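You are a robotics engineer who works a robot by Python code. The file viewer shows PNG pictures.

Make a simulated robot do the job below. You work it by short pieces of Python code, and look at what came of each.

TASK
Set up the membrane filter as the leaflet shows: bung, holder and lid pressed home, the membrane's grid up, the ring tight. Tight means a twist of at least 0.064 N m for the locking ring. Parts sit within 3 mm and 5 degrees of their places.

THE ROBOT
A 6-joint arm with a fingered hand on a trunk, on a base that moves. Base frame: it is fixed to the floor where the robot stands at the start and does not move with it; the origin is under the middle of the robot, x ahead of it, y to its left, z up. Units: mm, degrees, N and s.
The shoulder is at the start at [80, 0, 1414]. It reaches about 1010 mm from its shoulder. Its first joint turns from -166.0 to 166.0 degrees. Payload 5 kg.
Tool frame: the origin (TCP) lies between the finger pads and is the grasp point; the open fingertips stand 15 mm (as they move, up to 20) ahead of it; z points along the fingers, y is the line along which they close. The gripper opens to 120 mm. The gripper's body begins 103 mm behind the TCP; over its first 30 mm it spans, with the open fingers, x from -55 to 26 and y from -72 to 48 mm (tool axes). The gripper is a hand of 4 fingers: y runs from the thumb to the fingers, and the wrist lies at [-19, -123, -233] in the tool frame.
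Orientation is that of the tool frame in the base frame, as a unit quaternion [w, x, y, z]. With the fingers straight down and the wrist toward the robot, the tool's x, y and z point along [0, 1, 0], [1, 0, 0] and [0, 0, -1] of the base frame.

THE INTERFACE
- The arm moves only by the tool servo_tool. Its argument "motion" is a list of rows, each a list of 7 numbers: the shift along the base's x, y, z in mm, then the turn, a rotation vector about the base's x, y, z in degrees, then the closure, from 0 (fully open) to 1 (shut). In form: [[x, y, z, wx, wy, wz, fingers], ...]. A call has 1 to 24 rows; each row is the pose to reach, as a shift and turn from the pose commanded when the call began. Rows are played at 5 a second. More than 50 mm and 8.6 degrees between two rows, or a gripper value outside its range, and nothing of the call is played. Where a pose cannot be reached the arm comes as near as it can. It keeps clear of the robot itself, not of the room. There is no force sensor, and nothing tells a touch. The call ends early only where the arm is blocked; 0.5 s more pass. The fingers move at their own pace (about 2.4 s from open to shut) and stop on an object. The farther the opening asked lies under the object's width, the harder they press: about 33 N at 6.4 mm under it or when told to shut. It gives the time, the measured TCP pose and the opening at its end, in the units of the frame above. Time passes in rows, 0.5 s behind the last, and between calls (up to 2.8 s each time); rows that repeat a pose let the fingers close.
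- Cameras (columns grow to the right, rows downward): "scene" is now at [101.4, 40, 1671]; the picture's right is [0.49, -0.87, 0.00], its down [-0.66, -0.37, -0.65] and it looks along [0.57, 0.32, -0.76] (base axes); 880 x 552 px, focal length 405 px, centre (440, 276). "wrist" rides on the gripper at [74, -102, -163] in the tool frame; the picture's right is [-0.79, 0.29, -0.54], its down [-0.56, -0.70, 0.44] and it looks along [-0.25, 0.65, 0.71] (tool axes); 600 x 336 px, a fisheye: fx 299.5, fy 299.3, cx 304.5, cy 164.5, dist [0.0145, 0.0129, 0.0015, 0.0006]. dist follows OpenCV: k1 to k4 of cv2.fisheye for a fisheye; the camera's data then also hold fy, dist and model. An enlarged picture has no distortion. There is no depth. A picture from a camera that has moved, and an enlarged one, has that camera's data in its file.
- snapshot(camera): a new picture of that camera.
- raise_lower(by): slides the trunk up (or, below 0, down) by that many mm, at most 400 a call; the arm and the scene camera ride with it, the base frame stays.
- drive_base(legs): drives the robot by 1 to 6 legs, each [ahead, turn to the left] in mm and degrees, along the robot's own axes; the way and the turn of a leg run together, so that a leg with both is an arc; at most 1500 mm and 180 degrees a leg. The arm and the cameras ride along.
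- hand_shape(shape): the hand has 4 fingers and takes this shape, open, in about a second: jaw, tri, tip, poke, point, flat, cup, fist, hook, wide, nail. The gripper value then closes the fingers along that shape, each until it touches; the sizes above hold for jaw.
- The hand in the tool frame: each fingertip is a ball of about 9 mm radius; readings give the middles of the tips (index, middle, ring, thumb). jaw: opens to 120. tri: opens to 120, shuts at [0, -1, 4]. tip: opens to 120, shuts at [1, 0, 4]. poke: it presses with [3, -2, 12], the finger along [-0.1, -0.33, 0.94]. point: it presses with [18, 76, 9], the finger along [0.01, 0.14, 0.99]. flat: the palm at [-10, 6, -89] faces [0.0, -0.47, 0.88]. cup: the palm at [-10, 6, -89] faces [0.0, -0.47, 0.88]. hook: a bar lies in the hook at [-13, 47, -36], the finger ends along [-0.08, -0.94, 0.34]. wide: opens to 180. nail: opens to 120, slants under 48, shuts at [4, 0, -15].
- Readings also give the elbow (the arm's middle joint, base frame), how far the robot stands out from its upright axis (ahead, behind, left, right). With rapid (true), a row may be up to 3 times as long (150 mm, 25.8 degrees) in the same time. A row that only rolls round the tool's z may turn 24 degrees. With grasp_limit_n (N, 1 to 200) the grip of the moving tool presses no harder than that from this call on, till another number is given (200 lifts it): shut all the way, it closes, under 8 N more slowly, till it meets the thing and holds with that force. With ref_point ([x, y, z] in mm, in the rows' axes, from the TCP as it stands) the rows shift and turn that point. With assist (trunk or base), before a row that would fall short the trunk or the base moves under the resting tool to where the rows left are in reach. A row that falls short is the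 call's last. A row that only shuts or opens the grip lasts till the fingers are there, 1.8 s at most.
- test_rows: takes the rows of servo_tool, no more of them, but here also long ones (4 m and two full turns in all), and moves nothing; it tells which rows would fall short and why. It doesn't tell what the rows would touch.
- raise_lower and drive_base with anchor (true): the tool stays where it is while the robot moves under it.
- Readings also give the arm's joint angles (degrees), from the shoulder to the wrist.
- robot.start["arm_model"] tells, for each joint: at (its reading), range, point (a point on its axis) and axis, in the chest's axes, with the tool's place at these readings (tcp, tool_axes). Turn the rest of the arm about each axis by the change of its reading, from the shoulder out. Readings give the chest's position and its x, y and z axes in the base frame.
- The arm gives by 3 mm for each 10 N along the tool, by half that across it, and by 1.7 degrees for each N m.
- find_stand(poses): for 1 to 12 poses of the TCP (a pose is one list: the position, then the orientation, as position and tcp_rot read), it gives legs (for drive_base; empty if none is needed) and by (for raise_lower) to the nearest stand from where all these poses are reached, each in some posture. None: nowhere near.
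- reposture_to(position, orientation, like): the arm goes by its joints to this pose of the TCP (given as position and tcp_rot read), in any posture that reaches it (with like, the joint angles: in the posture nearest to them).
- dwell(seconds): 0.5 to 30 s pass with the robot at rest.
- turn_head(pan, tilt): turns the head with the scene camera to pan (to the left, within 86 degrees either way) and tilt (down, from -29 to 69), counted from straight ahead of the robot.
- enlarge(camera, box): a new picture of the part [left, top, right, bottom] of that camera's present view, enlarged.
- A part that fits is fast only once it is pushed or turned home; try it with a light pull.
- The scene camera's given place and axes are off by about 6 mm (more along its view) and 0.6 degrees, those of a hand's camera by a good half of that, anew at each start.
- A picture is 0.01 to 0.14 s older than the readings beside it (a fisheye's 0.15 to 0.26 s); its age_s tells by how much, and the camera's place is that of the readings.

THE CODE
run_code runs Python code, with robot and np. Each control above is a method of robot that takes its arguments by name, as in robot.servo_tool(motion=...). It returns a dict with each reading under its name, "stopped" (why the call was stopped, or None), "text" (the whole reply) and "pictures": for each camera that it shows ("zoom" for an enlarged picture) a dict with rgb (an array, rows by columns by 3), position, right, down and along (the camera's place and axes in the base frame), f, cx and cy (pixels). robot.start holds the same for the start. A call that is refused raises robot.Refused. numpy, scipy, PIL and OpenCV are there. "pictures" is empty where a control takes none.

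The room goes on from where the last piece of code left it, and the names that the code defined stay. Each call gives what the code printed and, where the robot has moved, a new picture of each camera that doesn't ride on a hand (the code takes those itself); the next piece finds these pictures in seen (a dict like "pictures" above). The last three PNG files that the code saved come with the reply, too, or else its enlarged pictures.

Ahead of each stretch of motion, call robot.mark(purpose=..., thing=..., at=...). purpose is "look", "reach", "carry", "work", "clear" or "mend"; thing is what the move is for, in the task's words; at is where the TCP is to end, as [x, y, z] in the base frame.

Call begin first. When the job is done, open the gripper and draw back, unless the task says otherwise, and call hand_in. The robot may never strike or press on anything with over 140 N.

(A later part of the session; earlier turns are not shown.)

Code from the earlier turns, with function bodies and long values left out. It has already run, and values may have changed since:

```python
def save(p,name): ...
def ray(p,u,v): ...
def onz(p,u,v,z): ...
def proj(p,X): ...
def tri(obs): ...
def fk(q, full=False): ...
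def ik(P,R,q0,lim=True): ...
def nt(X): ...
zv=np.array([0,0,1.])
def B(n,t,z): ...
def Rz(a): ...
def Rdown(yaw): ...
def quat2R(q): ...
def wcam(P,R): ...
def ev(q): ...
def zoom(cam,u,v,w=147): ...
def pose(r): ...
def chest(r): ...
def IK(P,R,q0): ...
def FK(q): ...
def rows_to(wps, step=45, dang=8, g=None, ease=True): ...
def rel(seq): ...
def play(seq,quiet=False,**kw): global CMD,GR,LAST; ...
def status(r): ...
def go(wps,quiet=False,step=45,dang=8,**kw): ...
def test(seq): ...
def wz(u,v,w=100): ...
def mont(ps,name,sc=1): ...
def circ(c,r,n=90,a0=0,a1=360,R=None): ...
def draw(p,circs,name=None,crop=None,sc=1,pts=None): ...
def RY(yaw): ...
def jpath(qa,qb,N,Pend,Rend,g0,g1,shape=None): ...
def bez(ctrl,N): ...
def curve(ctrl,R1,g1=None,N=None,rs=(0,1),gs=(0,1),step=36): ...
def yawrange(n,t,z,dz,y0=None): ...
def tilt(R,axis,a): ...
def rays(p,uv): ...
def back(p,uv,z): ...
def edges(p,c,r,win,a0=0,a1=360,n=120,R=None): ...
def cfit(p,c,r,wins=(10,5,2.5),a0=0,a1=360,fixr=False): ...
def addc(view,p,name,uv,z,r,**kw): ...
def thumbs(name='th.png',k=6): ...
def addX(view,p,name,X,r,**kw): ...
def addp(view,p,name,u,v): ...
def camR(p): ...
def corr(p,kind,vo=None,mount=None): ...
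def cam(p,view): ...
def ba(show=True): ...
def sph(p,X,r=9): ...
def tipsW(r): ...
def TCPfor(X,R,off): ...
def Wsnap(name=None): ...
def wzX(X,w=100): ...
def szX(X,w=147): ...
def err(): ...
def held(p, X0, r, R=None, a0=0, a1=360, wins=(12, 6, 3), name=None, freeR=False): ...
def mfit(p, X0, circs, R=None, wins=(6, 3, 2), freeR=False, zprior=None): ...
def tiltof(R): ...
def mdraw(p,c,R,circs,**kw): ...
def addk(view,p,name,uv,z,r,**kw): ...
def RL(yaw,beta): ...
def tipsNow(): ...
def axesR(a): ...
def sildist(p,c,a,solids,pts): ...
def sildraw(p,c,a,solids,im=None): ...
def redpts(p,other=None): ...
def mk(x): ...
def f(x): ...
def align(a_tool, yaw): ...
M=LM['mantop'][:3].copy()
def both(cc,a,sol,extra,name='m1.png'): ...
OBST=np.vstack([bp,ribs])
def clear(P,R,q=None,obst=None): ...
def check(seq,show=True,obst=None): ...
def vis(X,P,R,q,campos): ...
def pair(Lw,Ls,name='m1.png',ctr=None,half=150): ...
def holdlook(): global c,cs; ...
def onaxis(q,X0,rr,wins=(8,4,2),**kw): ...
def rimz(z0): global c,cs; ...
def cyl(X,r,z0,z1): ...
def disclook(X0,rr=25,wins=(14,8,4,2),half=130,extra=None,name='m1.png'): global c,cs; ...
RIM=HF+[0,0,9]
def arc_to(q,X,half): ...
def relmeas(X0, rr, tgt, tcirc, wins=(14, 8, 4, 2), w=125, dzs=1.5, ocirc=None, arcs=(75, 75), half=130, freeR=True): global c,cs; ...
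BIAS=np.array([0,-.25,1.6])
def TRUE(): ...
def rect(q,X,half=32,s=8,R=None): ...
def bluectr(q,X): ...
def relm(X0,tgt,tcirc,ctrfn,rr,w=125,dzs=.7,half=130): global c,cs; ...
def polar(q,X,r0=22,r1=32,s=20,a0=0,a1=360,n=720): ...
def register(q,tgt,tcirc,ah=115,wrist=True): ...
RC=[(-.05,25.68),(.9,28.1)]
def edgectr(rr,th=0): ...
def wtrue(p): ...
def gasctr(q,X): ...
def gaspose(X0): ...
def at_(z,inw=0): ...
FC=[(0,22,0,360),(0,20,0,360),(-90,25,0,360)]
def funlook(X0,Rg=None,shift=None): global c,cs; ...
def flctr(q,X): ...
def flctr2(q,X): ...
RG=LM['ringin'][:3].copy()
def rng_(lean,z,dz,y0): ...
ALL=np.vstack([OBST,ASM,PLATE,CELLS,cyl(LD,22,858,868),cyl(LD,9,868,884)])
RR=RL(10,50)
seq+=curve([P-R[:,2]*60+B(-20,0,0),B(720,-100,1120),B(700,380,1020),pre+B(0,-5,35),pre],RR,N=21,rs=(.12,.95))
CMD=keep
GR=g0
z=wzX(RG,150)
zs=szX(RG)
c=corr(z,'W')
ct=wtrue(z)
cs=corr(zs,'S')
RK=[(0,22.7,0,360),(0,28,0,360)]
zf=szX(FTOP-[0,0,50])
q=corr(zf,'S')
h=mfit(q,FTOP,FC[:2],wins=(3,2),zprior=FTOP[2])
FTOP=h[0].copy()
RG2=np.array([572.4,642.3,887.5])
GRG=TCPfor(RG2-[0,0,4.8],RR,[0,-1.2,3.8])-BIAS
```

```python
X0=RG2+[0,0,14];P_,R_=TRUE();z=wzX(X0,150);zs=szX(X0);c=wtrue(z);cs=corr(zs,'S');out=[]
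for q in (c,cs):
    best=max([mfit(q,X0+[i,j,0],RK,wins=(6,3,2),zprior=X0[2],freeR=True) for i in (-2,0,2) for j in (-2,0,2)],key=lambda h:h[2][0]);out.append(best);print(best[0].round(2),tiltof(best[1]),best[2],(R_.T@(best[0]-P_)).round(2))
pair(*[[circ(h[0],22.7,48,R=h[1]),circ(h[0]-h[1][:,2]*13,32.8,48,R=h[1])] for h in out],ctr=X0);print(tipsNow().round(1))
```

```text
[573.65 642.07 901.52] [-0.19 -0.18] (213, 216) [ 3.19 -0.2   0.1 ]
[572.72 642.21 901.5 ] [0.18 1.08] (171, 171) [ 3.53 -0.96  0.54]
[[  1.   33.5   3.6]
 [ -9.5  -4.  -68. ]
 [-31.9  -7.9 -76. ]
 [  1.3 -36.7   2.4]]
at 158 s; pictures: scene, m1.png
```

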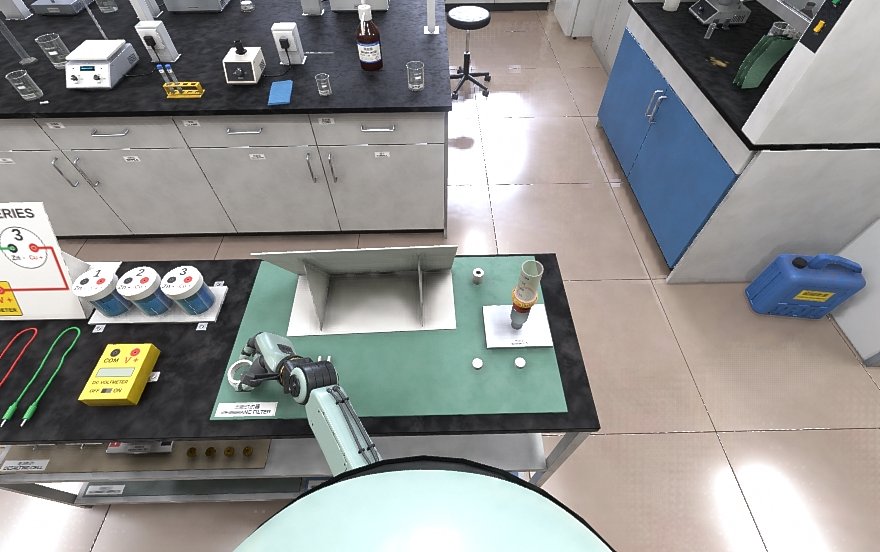

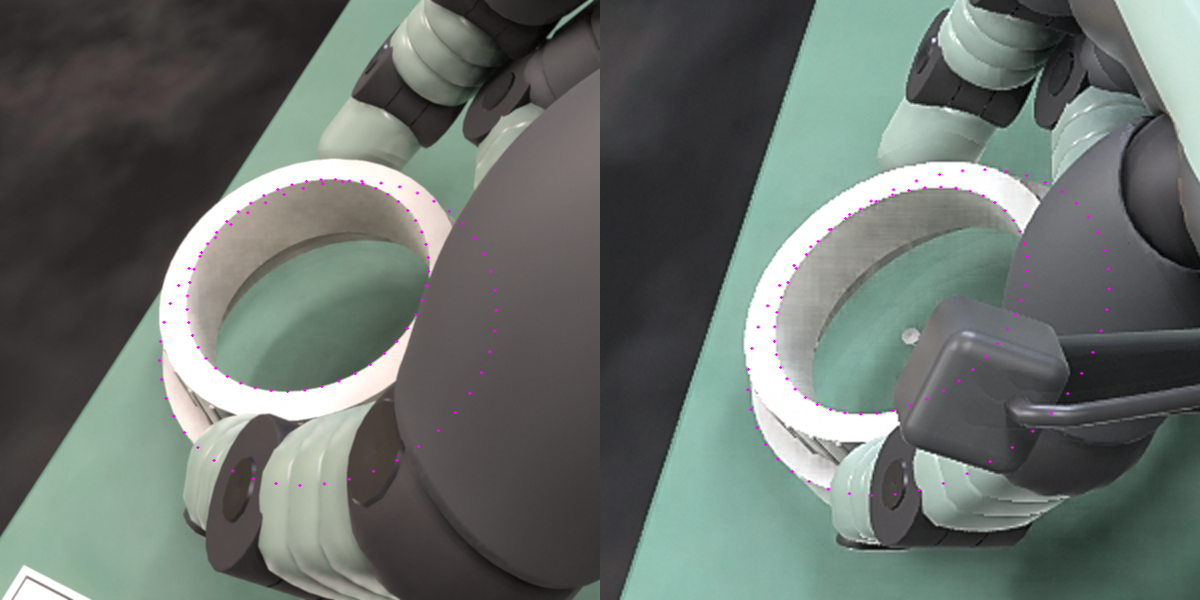

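```python
org=np.array([3.3,-.5,.3]);R10=RL(8,50);T=TCPfor(FTOP+[0,0,29+7],R10,org)-BIAS
robot.mark(purpose='carry',thing='locking ring',at=(T-[0,0,105]).round().tolist())
P=CMD[0].copy()
seq=curve([P+B(0,-20,110),B(690,100,1110),B(700,-210,1170),T+B(-10,0,22),T],R10,N=22)
ok,w=check(seq,True,ALL)
cl=[round(np.linalg.norm(cyl(p_+R_x@org,33,(p_+R_x@org)[2]-29,(p_+R_x@org)[2])[:,None]-ALL[None],axis=2).min()) for p_,R_x,_ in seq];print(cl)
if ok and w>10 and min(cl)>6: r=play(seq)
```

```text
[739. 432. 917.] [-32.   4.  86.  33. -38.  23.] e 0.0 clear 63 6 step 21 0.1 1.0
[738. 418. 937.] [-31.   3.  91.  33. -42.  24.] e 0.0 clear 78 6 step 24 0.1 1.0
[736. 398. 955.] [-28.   1.  96.  33. -46.  24.] e 0.0 clear 89 16 step 28 0.1 1.0
[733. 373. 973.] [-25.  -1. 102.  34. -51.  23.] e 0.0 clear 94 16 step 31 0.1 1.0
[730. 344. 991.] [-21.  -3. 106.  36. -55.  22.] e 0.0 clear 101 13 step 34 0.1 1.0
[ 728.  312. 1008.] [-17.  -4. 111.  38. -60.  19.] e 0.0 clear 106 7 step 36 0.1 1.0
[ 725.  277. 1024.] [-11.  -5. 115.  41. -66.  17.] e 0.0 clear 102 8 step 39 0.1 1.0
[ 723.  240. 1040.] [ -5.  -6. 118.  44. -72.  14.] e 0.0 clear 97 8 step 41 0.1 1.0
[ 722.  200. 1055.] [  2.  -5. 120.  48. -78.  12.] e 0.0 clear 94 8 step 42 0.1 1.0
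[ 722.  160. 1069.] [  9.  -4. 121.  51. -84.  10.] e 0.0 clear 92 8 step 43 0.1 1.0
[ 723.  118. 1082.] [ 16.  -2. 121.  54. -90.   8.] e 0.0 clear 91 8 step 44 0.1 1.0
[ 725.   77. 1094.] [ 23.   1. 120.  57. -96.   6.] e 0.0 clear 91 8 step 44 0.1 1.0
[ 729.   35. 1106.] [  28.    4.  118.   60. -101.    5.] e 0.0 clear 89 9 step 43 0.1 1.0
[ 735.   -5. 1116.] [  33.    8.  115.   62. -104.    4.] e 0.0 clear 86 9 step 42 0.1 1.0
[ 743.  -44. 1125.] [  37.   13.  111.   64. -107.    3.] e 0.0 clear 76 9 step 41 0.1 1.0
[ 753.  -80. 1133.] [  39.   17.  106.   65. -109.    1.] e 0.0 clear 50 9 step 39 0.1 1.0
[ 766. -114. 1138.] [  41.   21.  101.   65. -110.   -1.] e 0.0 clear 35 9 step 36 0.1 1.0
[ 782. -143. 1142.] [  43.   25.   95.   65. -110.   -3.] e 0.0 clear 35 9 step 34 0.1 1.0
[ 801. -168. 1144.] [  43.   29.   88.   65. -109.   -6.] e 0.0 clear 37 9 step 31 0.1 1.0
[ 822. -185. 1143.] [  43.   33.   81.   64. -108.   -9.] e 0.0 clear 35 14 step 28 0.1 1.0
[ 844. -195. 1138.] [  42.   36.   75.   62. -106.  -11.] e 0.0 clear 30 14 step 24 0.1 1.0
[ 861. -197. 1128.] [  41.   38.   70.   61. -103.  -14.] e 0.0 clear 25 13 step 20 0.1 1.0
ok True worst clearance 25
[98, 92, 87, 81, 84, 97, 113, 130, 153, 149, 144, 140, 135, 130, 123, 105, 73, 46, 25, 21, 16, 12]
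t 163.0 pos [ 881.4   70.2 1125.7] err [ 0.7  0.2 -2. ] rot err [-0.17  0.14 -0.27] w 49.0 tips [[0.5, 32.5, 4.9], [-10.8, -3.7, -67.1], [-33.1, -5.8, -75.6], [0.3, -36.1, 2.4]] q [41.3, 37.9, 0.0, 70.0, 61.2, -103.3, -13.6] chest [213.5, 74.5, 1491.7]
at 163 s; pictures: scene
```

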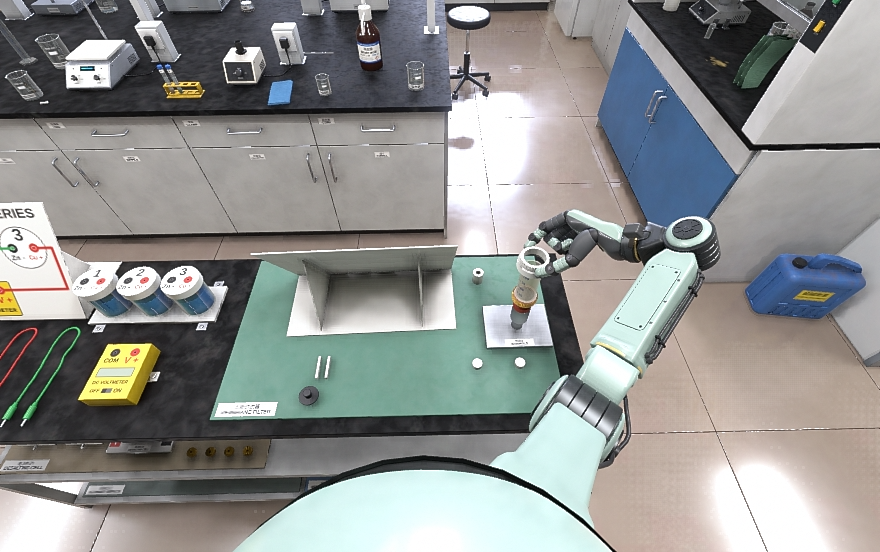

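```python
def ringrel(zr,show=True,w=130):
    # ring top centre and tilt relative to the funnel's axis; cameras registered on the funnel's rim
    global c,cs
    X0=np.r_[FTOP[:2],zr];z=wzX((X0+FTOP)/2,w);zs=szX((X0+FTOP)/2);c=corr(z,'W');cs=corr(zs,'S');A=[];b=[];LL=[]
    for nm,q,sg in (('w',c,.1),('s',cs,.15)):
        G=[[i,j,0] for i in (-3,-1.5,0,1.5,3) for j in (-3,-1.5,0,1.5,3)]
        t=max([mfit(q,FTOP+d,FC[:2],wins=(4,3,2) if nm=='w' else (2,1.5),zprior=FTOP[2]) for d in (G if nm=='w' else [[0,0,0]])],key=lambda h:h[2][0])
        q['position']=q['position']+(FTOP-t[0])
        h=max([mfit(q,X0+d,RK,wins=(6,3,2) if nm=='w' else (3,2),zprior=zr,freeR=True) for d in G[::2]],key=lambda h:h[2][0]);X=h[0]
        print(nm,'shift',(FTOP-t[0]).round(2),t[2],'ring',(X-FTOP).round(2),tiltof(h[1]),h[2])
        d=X-q['position'];d/=np.linalg.norm(d);e1=np.cross(d,zv);e1/=np.linalg.norm(e1);e2=np.cross(d,e1)
        A+=[e1/sg,e2/(sg*2)];b+=[e1@(X-FTOP)/sg,e2@(X-FTOP)/(sg*2)];LL.append([circ(X,22.7,48,R=h[1]),circ(X,28,48,R=h[1]),(FTOP,22)])
    A.append(zv/2);b.append((zr-FTOP[2])/2);A=np.array(A);b=np.array(b);x=np.linalg.lstsq(A,b,rcond=None)[0]
    print('offset',x.round(2),'res',(A@x-b).round(1));pair(*LL,ctr=(X0+FTOP)/2,half=140);return x
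x=ringrel(1130)
```

```text
w shift [-0.2  -1.48 -0.  ] (77, 84) ring [-0.33  0.93 34.41] [-0.66 -1.21] (144, 158)
s shift [-0.17  0.01 -0.  ] (90, 92) ring [ 0.06  1.11 34.4 ] [ 0.17 -0.08] (224, 228)
offset [-0.24  1.09 34.37] res [ 0.1 -0.6  0.2  0.8 -0. ]
at 163 s; pictures: m1.png
```

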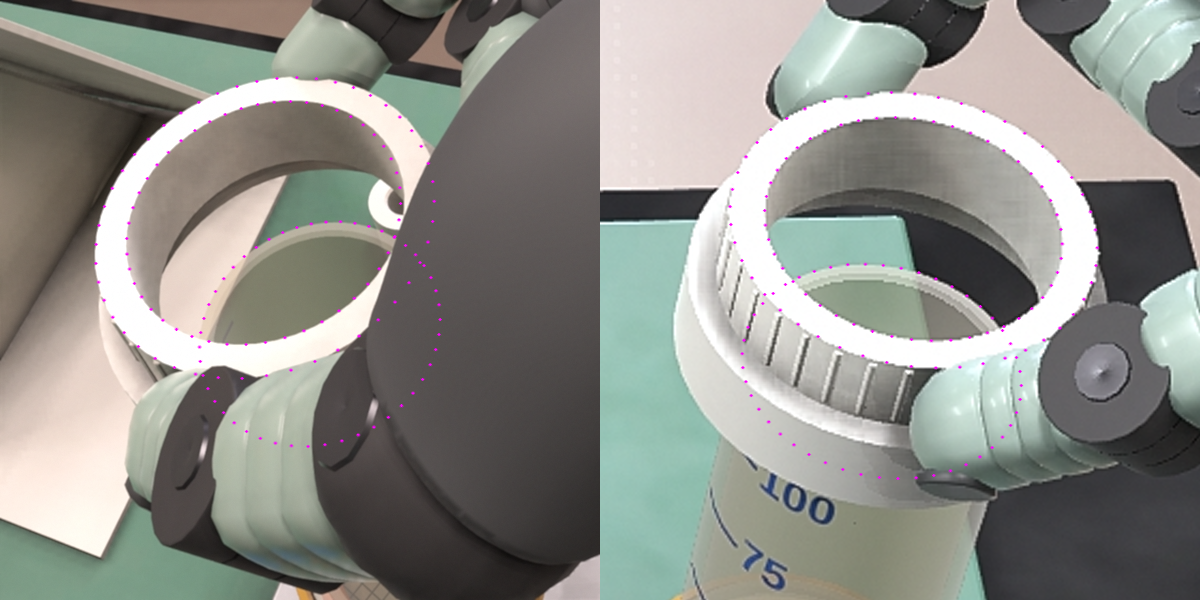

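```python
R=R10;P=CMD[0]+[.24,-1.09,0]
r=play([(P+[0,0,-k],R,1.) for k in (3,8,12.5,15,15)])
```

```text
t 164.0 pos [ 879.7   69.4 1112.9] err [-1.2  0.5  0.2] rot err [ 0.02  0.15 -0.2 ] w 49.0 tips [[0.5, 32.5, 4.9], [-10.8, -3.7, -67.1], [-33.1, -5.8, -75.6], [0.3, -36.1, 2.4]] q [41.4, 37.5, 0.0, 68.4, 60.8, -102.4, -15.4] chest [213.5, 74.5, 1491.7]
at 164 s; pictures: scene
```

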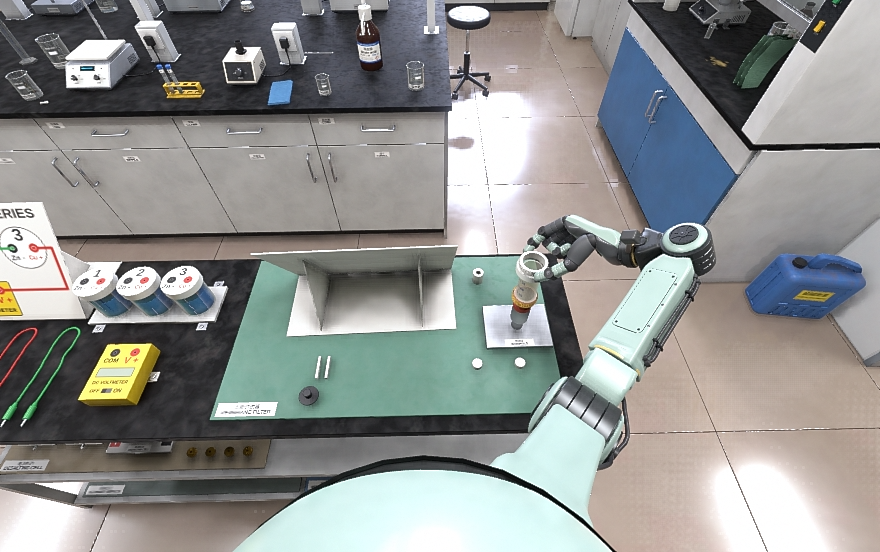

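```python
x=ringrel(1115)
```

```text
w shift [ 0.93 -0.05  0.  ] (84, 100) ring [ 2.27  2.45 19.4 ] [ 0.78 -1.57] (125, 134)
s shift [-0.14 -0.06 -0.  ] (111, 115) ring [ 1.56  0.67 19.4 ] [-0.   -0.08] (224, 226)
offset [ 1.41  0.82 20.96] res [-0.4  2.3 -1.  -3.1  0.8]
at 164 s; pictures: m1.png
```

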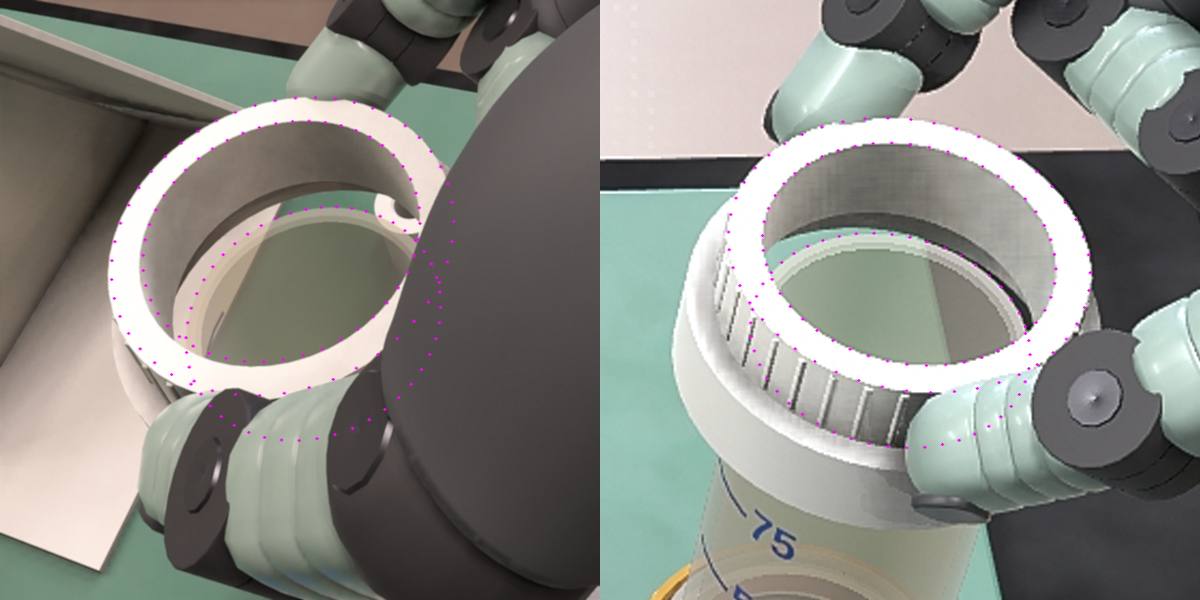

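```python
def ringfit2(zr):
    A=[];b=[];LL=[]
    for nm,q,sg in (('w',c,.1),('s',cs,.15)):
        X0=np.r_[FTOP[:2],zr];G=[[i,j,0] for i in (-1.5,0,1.5,3) for j in (-1.5,0,1.5,3)]
        h=max([mfit(q,X0+d,RK,wins=(6,3,2) if nm=='w' else (3,2),zprior=zr) for d in G],key=lambda h:h[2][0]);X=h[0]
        hf=mfit(q,X,RK,wins=(3,2));a=np.degrees(np.arctan2(*(q['position']-X)[1::-1]))
        bb=[(dz,mfit(q,X,[(-dz,22.7,a+110,a+250)],wins=(3,2),zprior=zr)) for dz in (15,16,17,18)]
        print(nm,(X-FTOP).round(2),h[2],'free',(hf[0]-FTOP).round(2),hf[2],[(dz,(t[0]-X).round(1)[:2].tolist(),t[2][0]) for dz,t in bb])
        d=X-q['position'];d/=np.linalg.norm(d);e1=np.cross(d,zv);e1/=np.linalg.norm(e1);e2=np.cross(d,e1)
        A+=[e1/sg,e2/(sg*2)];b+=[e1@(X-FTOP)/sg,e2@(X-FTOP)/(sg*2)];LL.append([(X,22.7),(X,28),(X-[0,0,16.5],22.7),(FTOP,22),(FTOP,20)])
    A.append(zv/2);b.append((zr-FTOP[2])/2);A=np.array(A);b=np.array(b);x=np.linalg.lstsq(A,b,rcond=None)[0]
    print('offset',x.round(2),'res',(A@x-b).round(1));pair(*LL,ctr=X,half=110);return x
x=ringrel(1116.5,w=100);x=ringfit2(1116.5)
```

```text
w shift [ 1.06 -0.02  0.  ] (54, 83) ring [ 1.28  1.5  20.92] [-0.35 -0.81] (177, 192)
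s shift [-0.08 -0.05  0.  ] (115, 119) ring [ 0.25  0.76 20.9 ] [ 0.19 -0.06] (225, 231)
offset [ 0.91  0.84 21.3 ] res [-0.4  1.8 -0.7 -2.5  0.2]
w [ 1.41  1.81 20.92] (124, 140) free [ 1.    0.82 21.98] (177, 183) [(15, [0.0, 0.0], 0), (16, [-0.3, -0.7], 42), (17, [0.1, 0.0], 43), (18, [0.0, -0.2], 7)]
s [ 0.24  0.76 20.9 ] (226, 230) free [ 0.8   0.73 20.28] (224, 228) [(15, [-1.9, 0.2], 40), (16, [-1.0, 0.2], 39), (17, [-0.1, 0.1], 39), (18, [0.8, 0.1], 39)]
offset [ 0.89  0.86 21.55] res [-0.5  2.2 -0.9 -3.1  0.3]
at 164 s; pictures: m1.png
```

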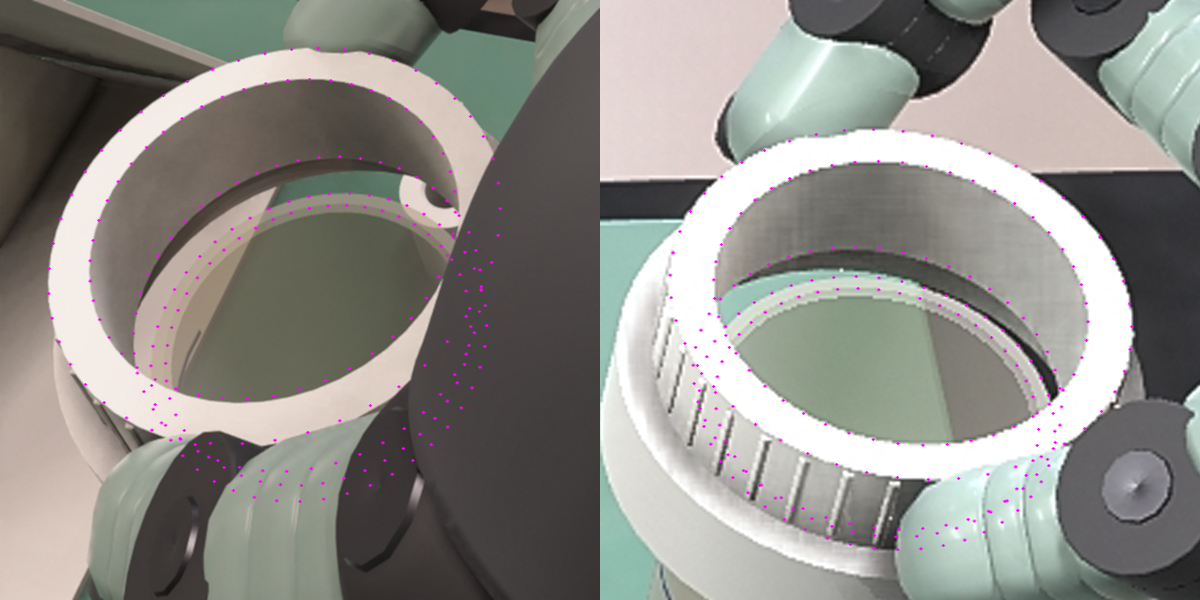

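```python
P=CMD[0]+[-.7,-.9,0]
r=play([(P+[0,0,-k],R,1.) for k in (1.2,2.5,2.5)])
```

```text
t 164.8 pos [ 879.5   67.7 1111.4] err [-0.7 -0.3  1.2] rot err [-0.22  0.05 -0.3 ] w 49.0 tips [[0.5, 32.5, 4.9], [-10.8, -3.7, -67.1], [-33.1, -5.8, -75.6], [0.3, -36.1, 2.4]] q [41.5, 37.5, 0.0, 68.0, 60.8, -102.3, -15.8] chest [213.5, 74.6, 1491.7]
at 165 s; pictures: scene
```

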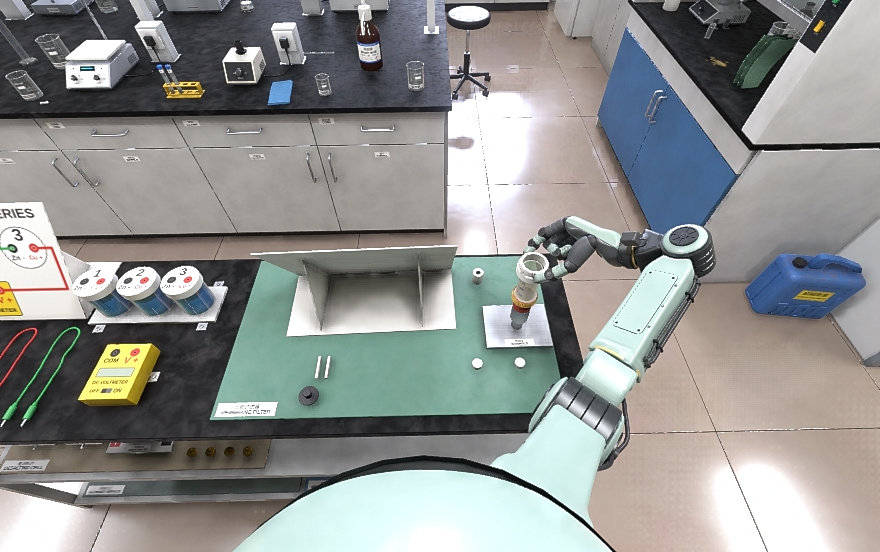

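```python
def ringrel2(zr,w=110,half=110):
    global c,cs
    X0=np.r_[FTOP[:2],zr];z=wzX((X0+FTOP)/2,w);zs=szX((X0+FTOP)/2);c=corr(z,'W');cs=corr(zs,'S');A=[];b=[];LL=[]
    for nm,q,sg in (('w',c,.1),('s',cs,.15)):
        G=[[i,j,0] for i in (-3,-1.5,0,1.5,3) for j in (-3,-1.5,0,1.5,3)]
        h=max([mfit(q,X0+d,RK,wins=(6,3,2) if nm=='w' else (3,2),zprior=None if nm=='w' else zr) for d in G[::2]],key=lambda h:h[2][0]);X=h[0]
        a=np.degrees(np.arctan2(*(q['position']-X)[1::-1]));F0=X+FTOP-X0
        t=max([mfit(q,F0+np.array(d)*.67,[(0,22,a+105,a+255),(0,20.6,a+105,a+255),(-.7,20,a+105,a+255)],wins=(3,2) if nm=='w' else (1.5,1.2),zprior=F0[2]) for d in G],key=lambda h:h[2][0]);F=t[0]
        print(nm,'ring',(X-FTOP).round(2),h[2],'rel',(X-F).round(2),t[2])
        d=F-q['position'];d/=np.linalg.norm(d);e1=np.cross(d,zv);e1/=np.linalg.norm(e1);e2=np.cross(d,e1)
        A+=[e1/sg,e2/(sg*2)];b+=[e1@(X-F)/sg,e2@(X-F)/(sg*2)];LL.append([(X,22.7),(X-[0,0,17],22.7),(F,22)])
    A.append(zv/2);b.append((zr-FTOP[2])/2);A=np.array(A);b=np.array(b);x=np.linalg.lstsq(A,b,rcond=None)[0]
    print('offset',x.round(2),'res',(A@x-b).round(1));pair(*LL,ctr=X,half=half);return x
x=ringrel2(1114)
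```

```text
w ring [-0.13 -2.53 18.95] (201, 202) rel [-0.98 -2.1  18.4 ] (65, 87)
s ring [-0.29 -0.5  18.4 ] (225, 228) rel [-0.27 -1.02 18.4 ] (75, 75)
offset [-0.47 -1.14 17.52] res [ 0.3 -1.8  0.8  2.4 -0.4]
at 165 s; pictures: m1.png
```

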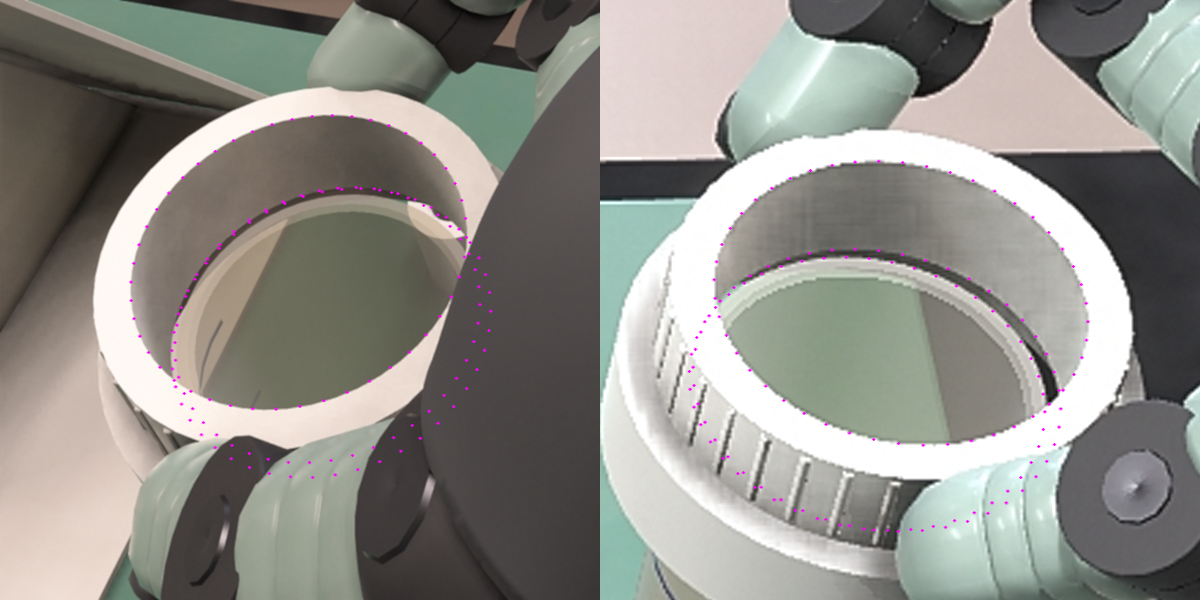

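```python
P=CMD[0]+[.2,.55,0]
r=play([(P+[0,0,-k],R,1.) for k in (.5,2,4,6,8)])
```

```text
t 166.0 pos [ 879.6   69.2 1103. ] err [-0.8  0.7  0.8] rot err [-0.22  0.05 -0.3 ] w 49.0 tips [[0.5, 32.5, 4.9], [-10.8, -3.7, -67.1], [-33.1, -5.8, -75.6], [0.3, -36.1, 2.4]] q [41.4, 37.3, 0.0, 67.2, 60.6, -101.7, -16.7] chest [213.5, 74.6, 1491.7]
at 166 s; pictures: scene
```

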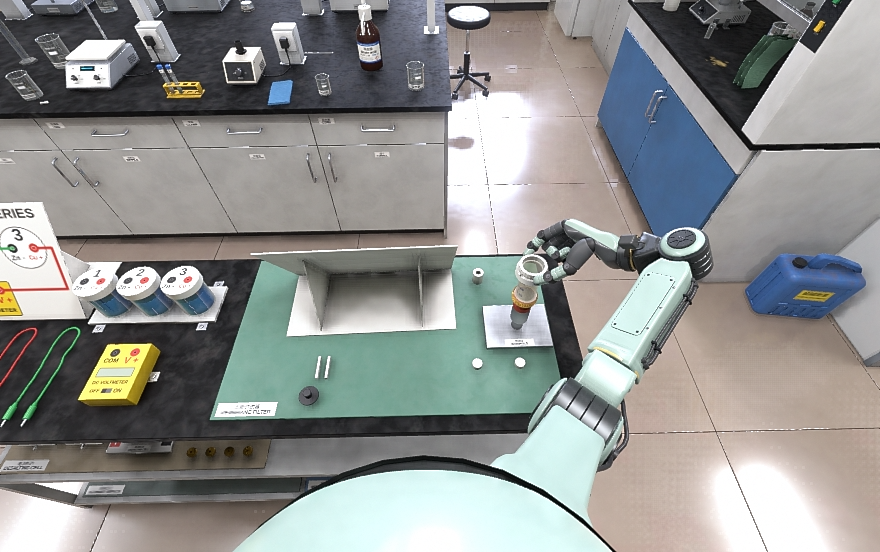

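```python
x=ringrel2(1106)
```

```text
w ring [ 0.4  -1.54 12.89] (200, 201) rel [ 0.83  1.52 10.4 ] (60, 70)
s ring [ 0.36  0.07 10.4 ] (225, 228) rel [ 0.86 -0.   10.4 ] (92, 92)
offset [ 0.12  0.13 12.04] res [-0.2  1.3 -0.6 -1.7  0.8]
at 166 s; pictures: m1.png
```

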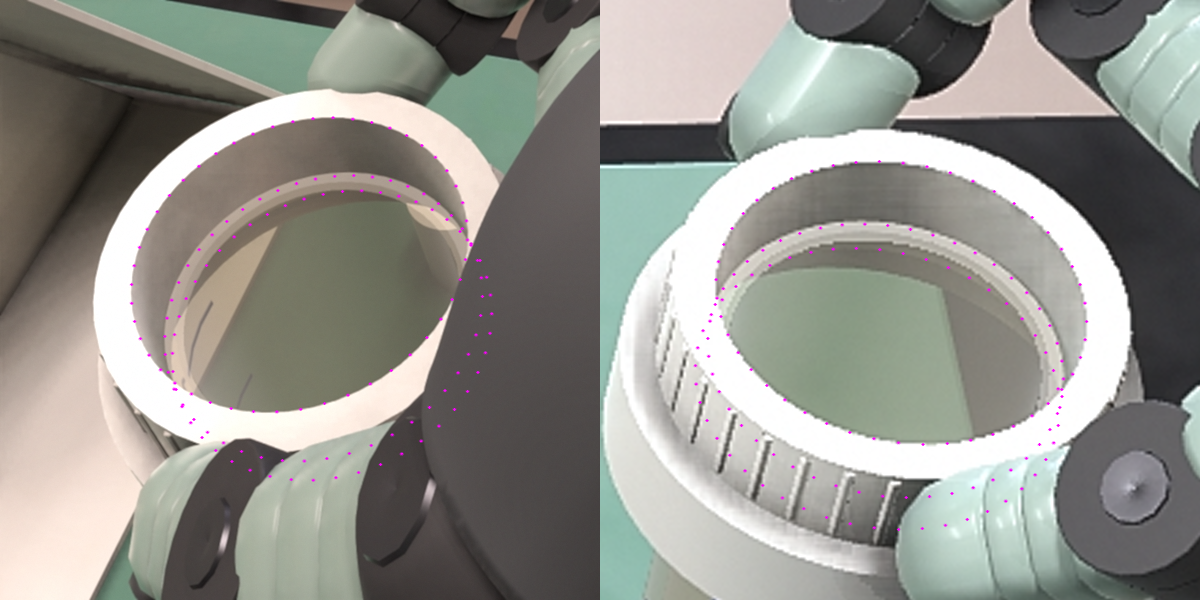

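```python
P_,R_=TRUE();Xr=np.r_[FTOP[:2],1107]
zs=szX(Xr+B(0,-20,20));cs=corr(zs,'S');z=wzX(Xr+[0,0,25],150);c=wtrue(z)
L=[(Xr+[0,0,k],22) for k in (10,25,40)]
def toolpts(q): return [sph(q,P_+R_@np.array(v),9.5) for v in ([-11,3,-42],[-12,28,-42])]
mont([draw(c,L+toolpts(c)),draw(cs,L+toolpts(cs),crop=(290,126,590,426),sc=2)],'m1.png')
```

```text
at 166 s; pictures: m1.png
```

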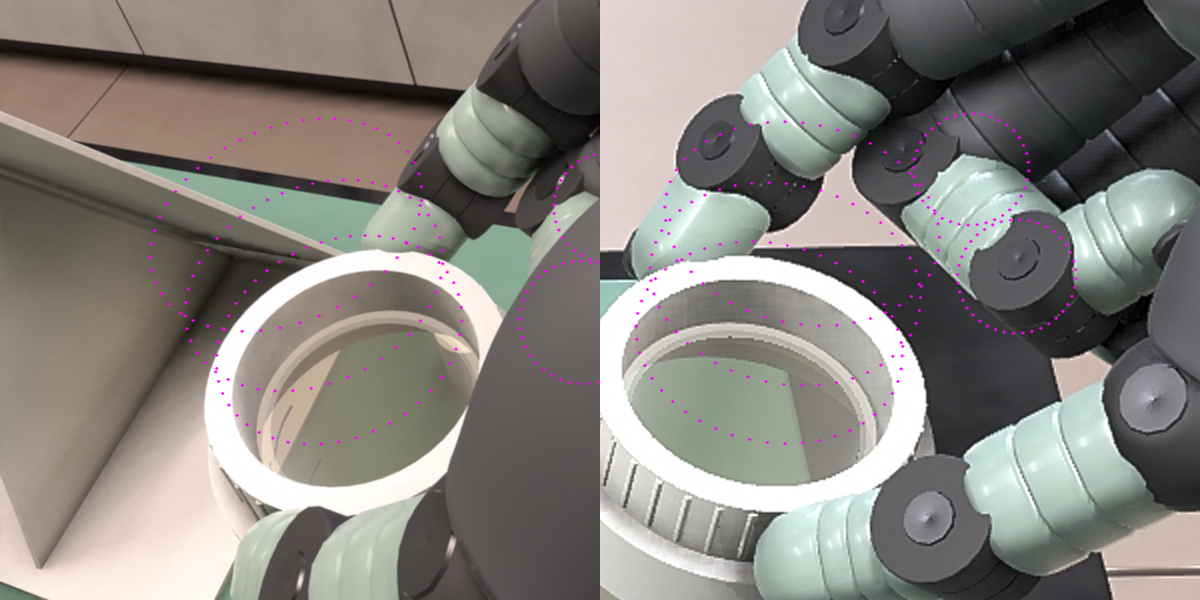

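```python
P=CMD[0].copy()
seq=[(P+[.2*k/70,.4*k/70,-k],R,1.) for k in (4,11,20,30,40,50,59,66,70)]
check(seq,False);r=play(seq)
```

```text
ok True worst clearance 137
t 168.1 pos [ 881.2   68.7 1032.6] err [ 0.6 -0.2  0.4] rot err [-0.13  0.11 -0.18] w 49.0 tips [[0.5, 32.5, 4.9], [-10.8, -3.7, -67.1], [-33.1, -5.8, -75.6], [0.3, -36.1, 2.4]] q [41.4, 37.1, 0.0, 55.6, 59.0, -95.8, -27.0] chest [213.5, 74.6, 1491.7]
at 168 s; pictures: scene
```

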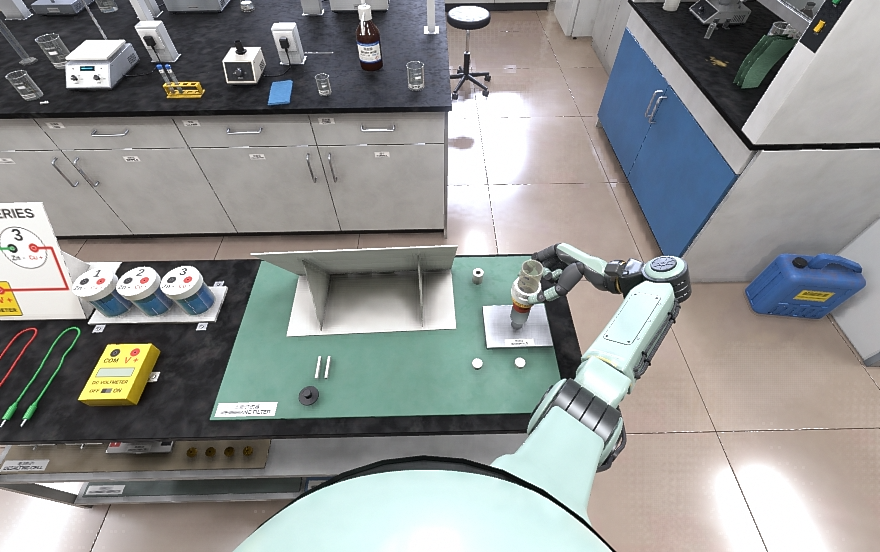

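```python
def ringlook(zr,w=170):
    global c,cs
    X0=np.r_[M[:2],zr];z=wzX(X0+[0,0,10],w);zs=szX(X0);c=corr(z,'W');cs=corr(zs,'S')
    print('scene reg',register(cs,M,[(0,21),(12,21)],ah=80,wrist=False)[:2])
    a=np.degrees(np.arctan2(*(cs['position']-X0)[1::-1]))
    CIR=[(0,22.7,0,360),(0,28,0,360),(-13,32.8,a-90,a+90),(-29,32.8,a-85,a+85)]
    h=max([mfit(cs,X0+[0,0,k],CIR,wins=(3,2),zprior=zr+k) for k in (-6,-4,-2,0,2,4,6)],key=lambda h:h[2][0])
    o,d=ray(cs,*proj(cs,h[0]));X=o+d*((M[:2]-o[:2])@d[:2])/(d[:2]@d[:2]);h=mfit(cs,X,CIR,wins=(2,1.5),zprior=X[2],freeR=True)
    t=mfit(cs,FTOP,FC[:2],wins=(4,3,2),zprior=FTOP[2])
    print('ring top on axis',(X-[*M[:2],0]).round(2),'tilt',tiltof(h[1]),h[2],'funnel top',(t[0]-[*M[:2],0]).round(2),t[2])
    L=[circ(h[0]+h[1][:,2]*k[0],k[1],30,k[2],k[3],R=h[1]) for k in CIR];pair([],L,ctr=X0+[0,0,10],half=150);return X
X=ringlook(1037)
```

```text
scene reg (array([-0.03, -0.  , -0.  ]), (91, 92))
ring top on axis [  -0.05   -0.79 1037.4 ] tilt [0.25 0.09] (286, 292) funnel top [   0.5    -0.47 1095.6 ] (189, 197)
at 168 s; pictures: m1.png
```

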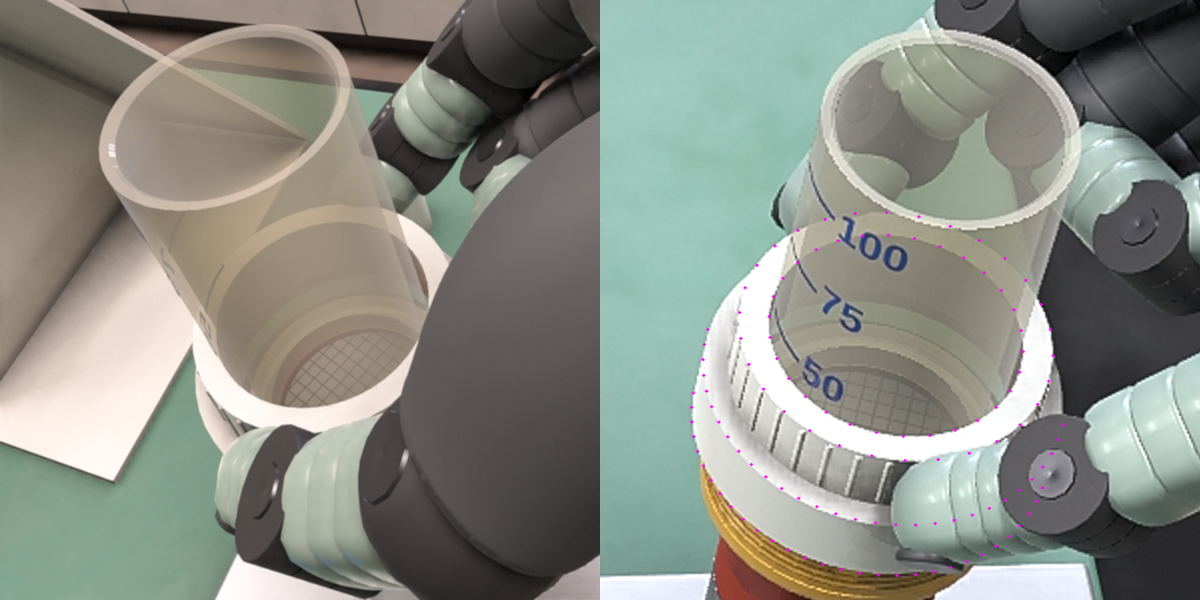

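```python
X=ringlook(1037.4)
print(TRUE()[0]+CMD[1]@np.array(org))
```

```text
scene reg (array([-0.01, -0.01, -0.  ]), (92, 92))
ring top on axis [  -0.05   -0.79 1037.32] tilt [0.25 0.13] (279, 288) funnel top [   0.51   -0.47 1095.6 ] (191, 197)
[ 879.18686648   70.58425422 1036.10084937]
at 168 s; pictures: m1.png
```

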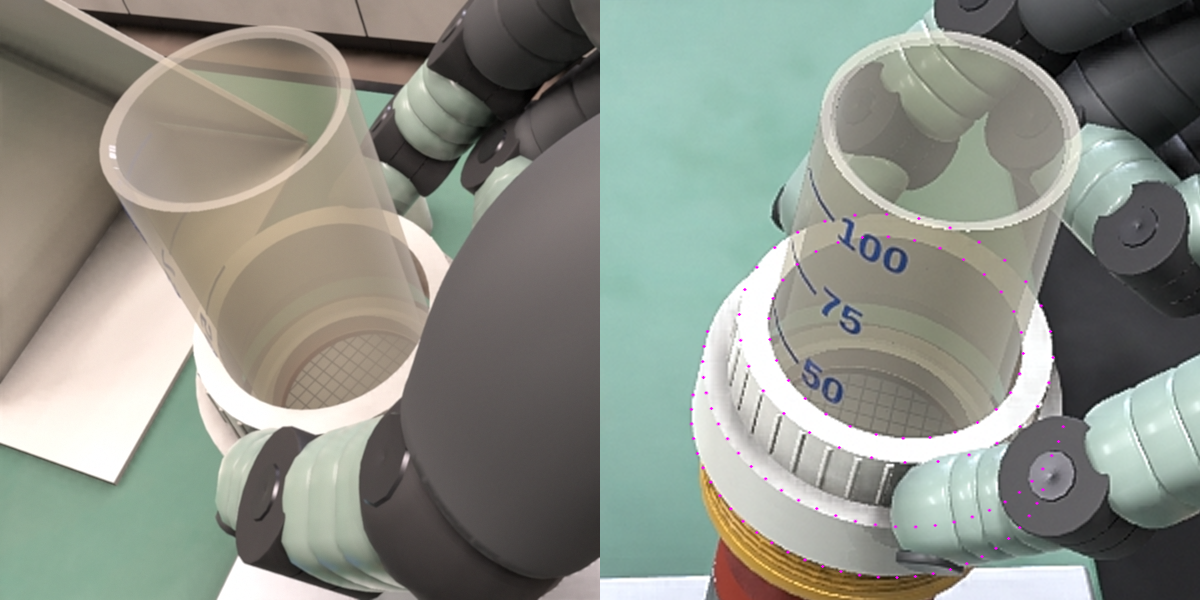

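```python
P0=CMD[0].copy();R=CMD[1]
robot.mark(purpose='carry',thing='locking ring',at=(P0+[0.1,0.7,-9.5]).round(1).tolist())
seq=[(P0+[0.1,0.7,-dz],R,1.0) for dz in (2,4.5,7,9.5)]
r=play(seq)
```

```text
t 169.2 pos [ 881.    69.6 1026.5] err [ 0.3 -0.   3.8] rot err [-0.12 -0.07 -0.19] w 50.0 tips [[1.5, 32.8, 5.7], [-10.8, -3.7, -67.1], [-33.1, -5.8, -75.6], [0.5, -36.9, 3.8]] q [41.3, 37.1, 0.0, 54.5, 59.0, -95.0, -28.0] chest [211.4, 74.5, 1491.4]
at 169 s; pictures: scene
```

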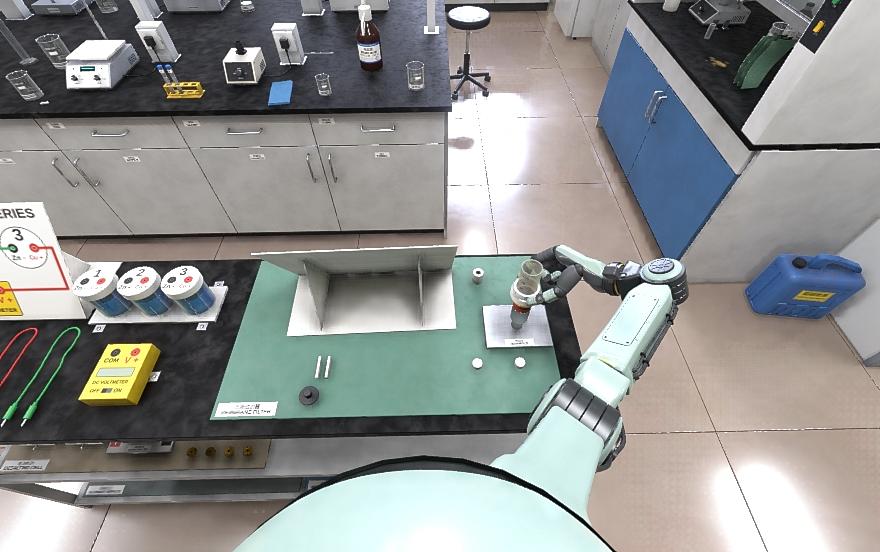

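```python
X=ringlook(1028)
```

```text
scene reg (array([ 0.05,  0.04, -0.  ]), (91, 91))
ring top on axis [   0.02    0.45 1031.43] tilt [0.17 0.61] (295, 300) funnel top [   1.1     0.28 1095.6 ] (184, 186)
at 169 s; pictures: m1.png
```

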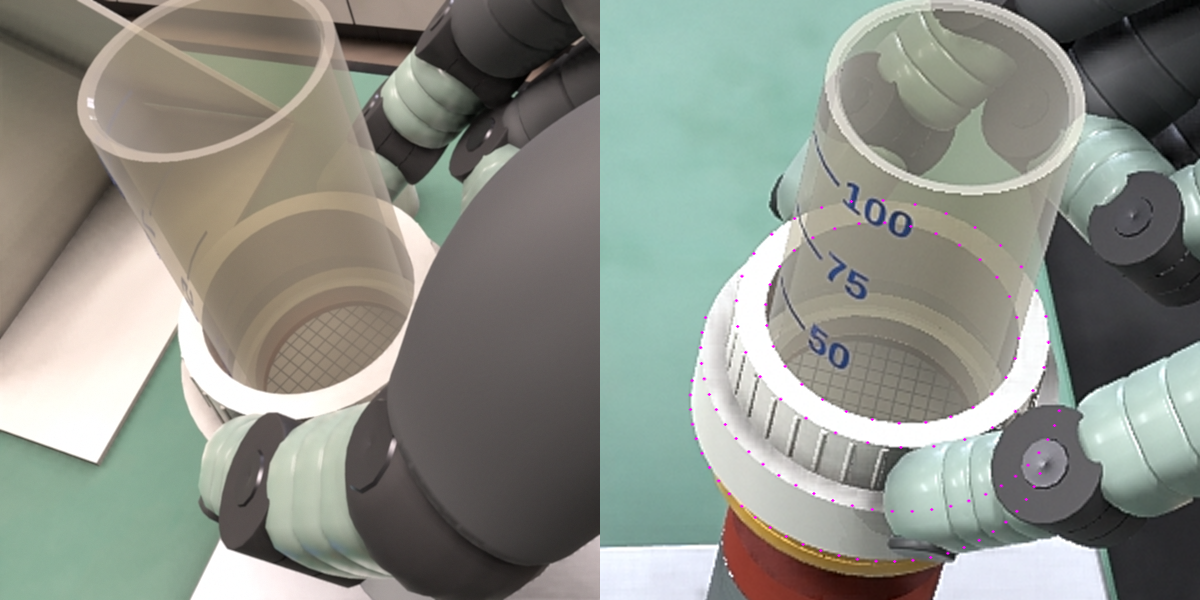

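```python
from scipy.spatial.transform import Rotation as Rot
CC=(CMD[0]+CMD[1]@np.array(org))[:2]+[0.1,0.3];print(CC)
YAW=8.0
def stroke(y1,dz=0,g=None,g0=None,N=None,C=None,P0=None,y0=None):
    C=CC if C is None else C;y0=YAW if y0 is None else y0;P0=CMD[0] if P0 is None else P0
    N=int(np.ceil(abs(y1-y0)/8.4)) if N is None else N
    g=GR if g is None else g;out=[]
    for i in range(1,N+1):
        u=i/N;a=(y1-y0)*u;Q=Rot.from_euler('z',a,degrees=True).as_matrix();c3=np.r_[C,P0[2]]
        out.append((c3+Q@(P0-c3)+[0,0,dz*u],RL(y0+a,50),g))
    return out
print(np.abs(RL(8,50)-CMD[1]).max())
seq=stroke(-125)
check(seq,obst=OBST);test(seq)
z=szX(np.r_[M[:2],1000],60)
```

```text
[879.38686648  71.83425422]
0.0
[ 861. -197. 1023.] [ 42.  31.  65.  59. -91. -21.] e 0.0 clear 150 14 step 0 8.3 1.0
[ 861. -197. 1023.] [ 42.  25.  74.  58. -86. -13.] e 0.0 clear 156 14 step 0 8.3 1.0
[ 860. -197. 1023.] [ 42.  20.  82.  55. -81.  -6.] e 0.0 clear 162 14 step 0 8.3 1.0
[ 860. -197. 1023.] [ 42.  16.  89.  52. -75.   1.] e 0.0 clear 168 13 step 0 8.3 1.0
[ 859. -197. 1023.] [ 40.  11.  95.  47. -69.   9.] e 0.0 clear 162 13 step 0 8.3 1.0
[ 859. -197. 1023.] [ 38.   7. 100.  40. -63.  17.] e 0.0 clear 156 13 step 0 8.3 1.0
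[ 859. -196. 1023.] [ 35.   4. 104.  31. -57.  28.] e 0.0 clear 151 13 step 0 8.3 1.0
[ 859. -196. 1023.] [ 31.   1. 108.  20. -53.  41.] e 0.0 clear 145 13 step 0 8.3 1.0
[ 858. -196. 1023.] [ 26.  -1. 110.   6. -50.  57.] e 0.0 clear 140 13 step 0 8.3 1.0
[ 858. -195. 1023.] [ 21.  -2. 111.  -9. -50.  73.] e 0.0 clear 135 13 step 0 8.3 1.0
[ 858. -195. 1023.] [ 16.  -1. 110. -23. -54.  89.] e 0.0 clear 131 12 step 0 8.3 1.0
[ 858. -195. 1023.] [ 11.  -0. 109. -35. -60. 102.] e 0.0 clear 117 0 step 0 8.3 1.0
[ 858. -194. 1023.] [  7.   2. 106. -43. -67. 113.] e 0.0 clear 101 0 step 0 8.3 1.0
[ 858. -194. 1023.] [  3.   5. 103. -50. -75. 121.] e 0.0 clear 85 0 step 0 8.3 1.0
[ 858. -194. 1023.] [  0.   9.  98. -55. -83. 129.] e 0.0 clear 70 0 step 0 8.3 1.0
[ 858. -193. 1023.] [ -2.  13.  93. -58. -90. 135.] e 0.0 clear 57 0 step 0 8.3 1.0
ok True worst clearance 57
every row is in reach
fingertips at the last pose, as now bent (base frame): [[871.0, 39.0, 1022.0], [822.0, 94.0, 1059.0], [803.0, 102.0, 1048.0], [891.0, 106.0, 1022.0]]
at 169 s; pictures: scene, 551_zoom.png
```

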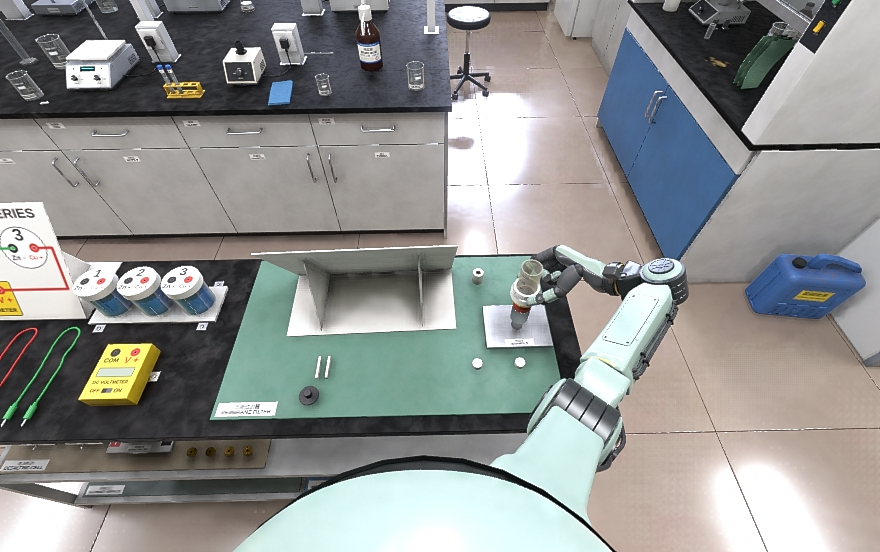

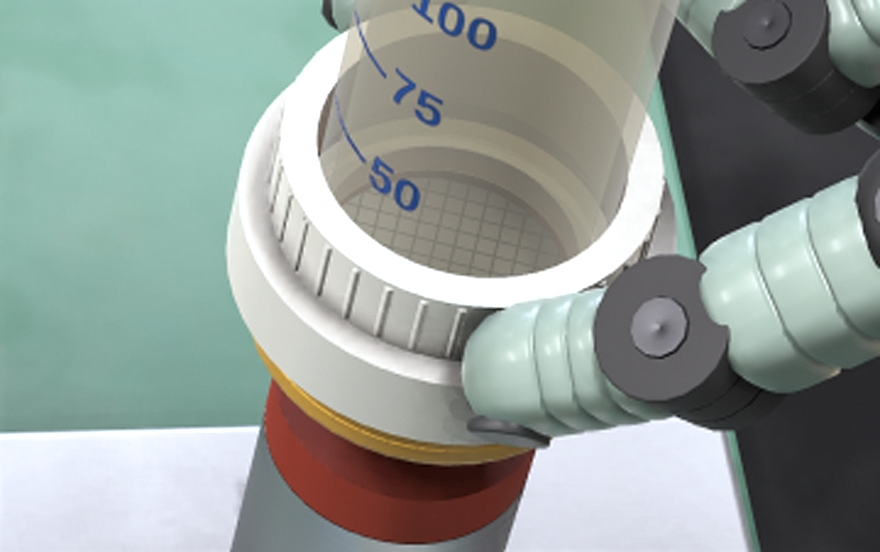

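```python
robot.mark(purpose='work',thing='locking ring',at=seq[-1][0].round(1).tolist())
Z0=CMD[0][2]
r=play(seq);YAW=-125.;TURN=133
```

```text
t 172.7 pos [ 876.9   71.8 1026.6] err [ 0.1 -0.5  3.9] rot err [-0.06 -0.21 -0.32] w 50.1 tips [[1.0, 34.9, 4.7], [-10.8, -3.7, -67.1], [-33.1, -5.8, -75.6], [0.4, -36.1, 4.1]] q [-1.6, 13.0, 0.0, 93.0, -58.1, -90.5, 135.1] chest [212.6, 74.7, 1492.1]
at 173 s; pictures: scene
```

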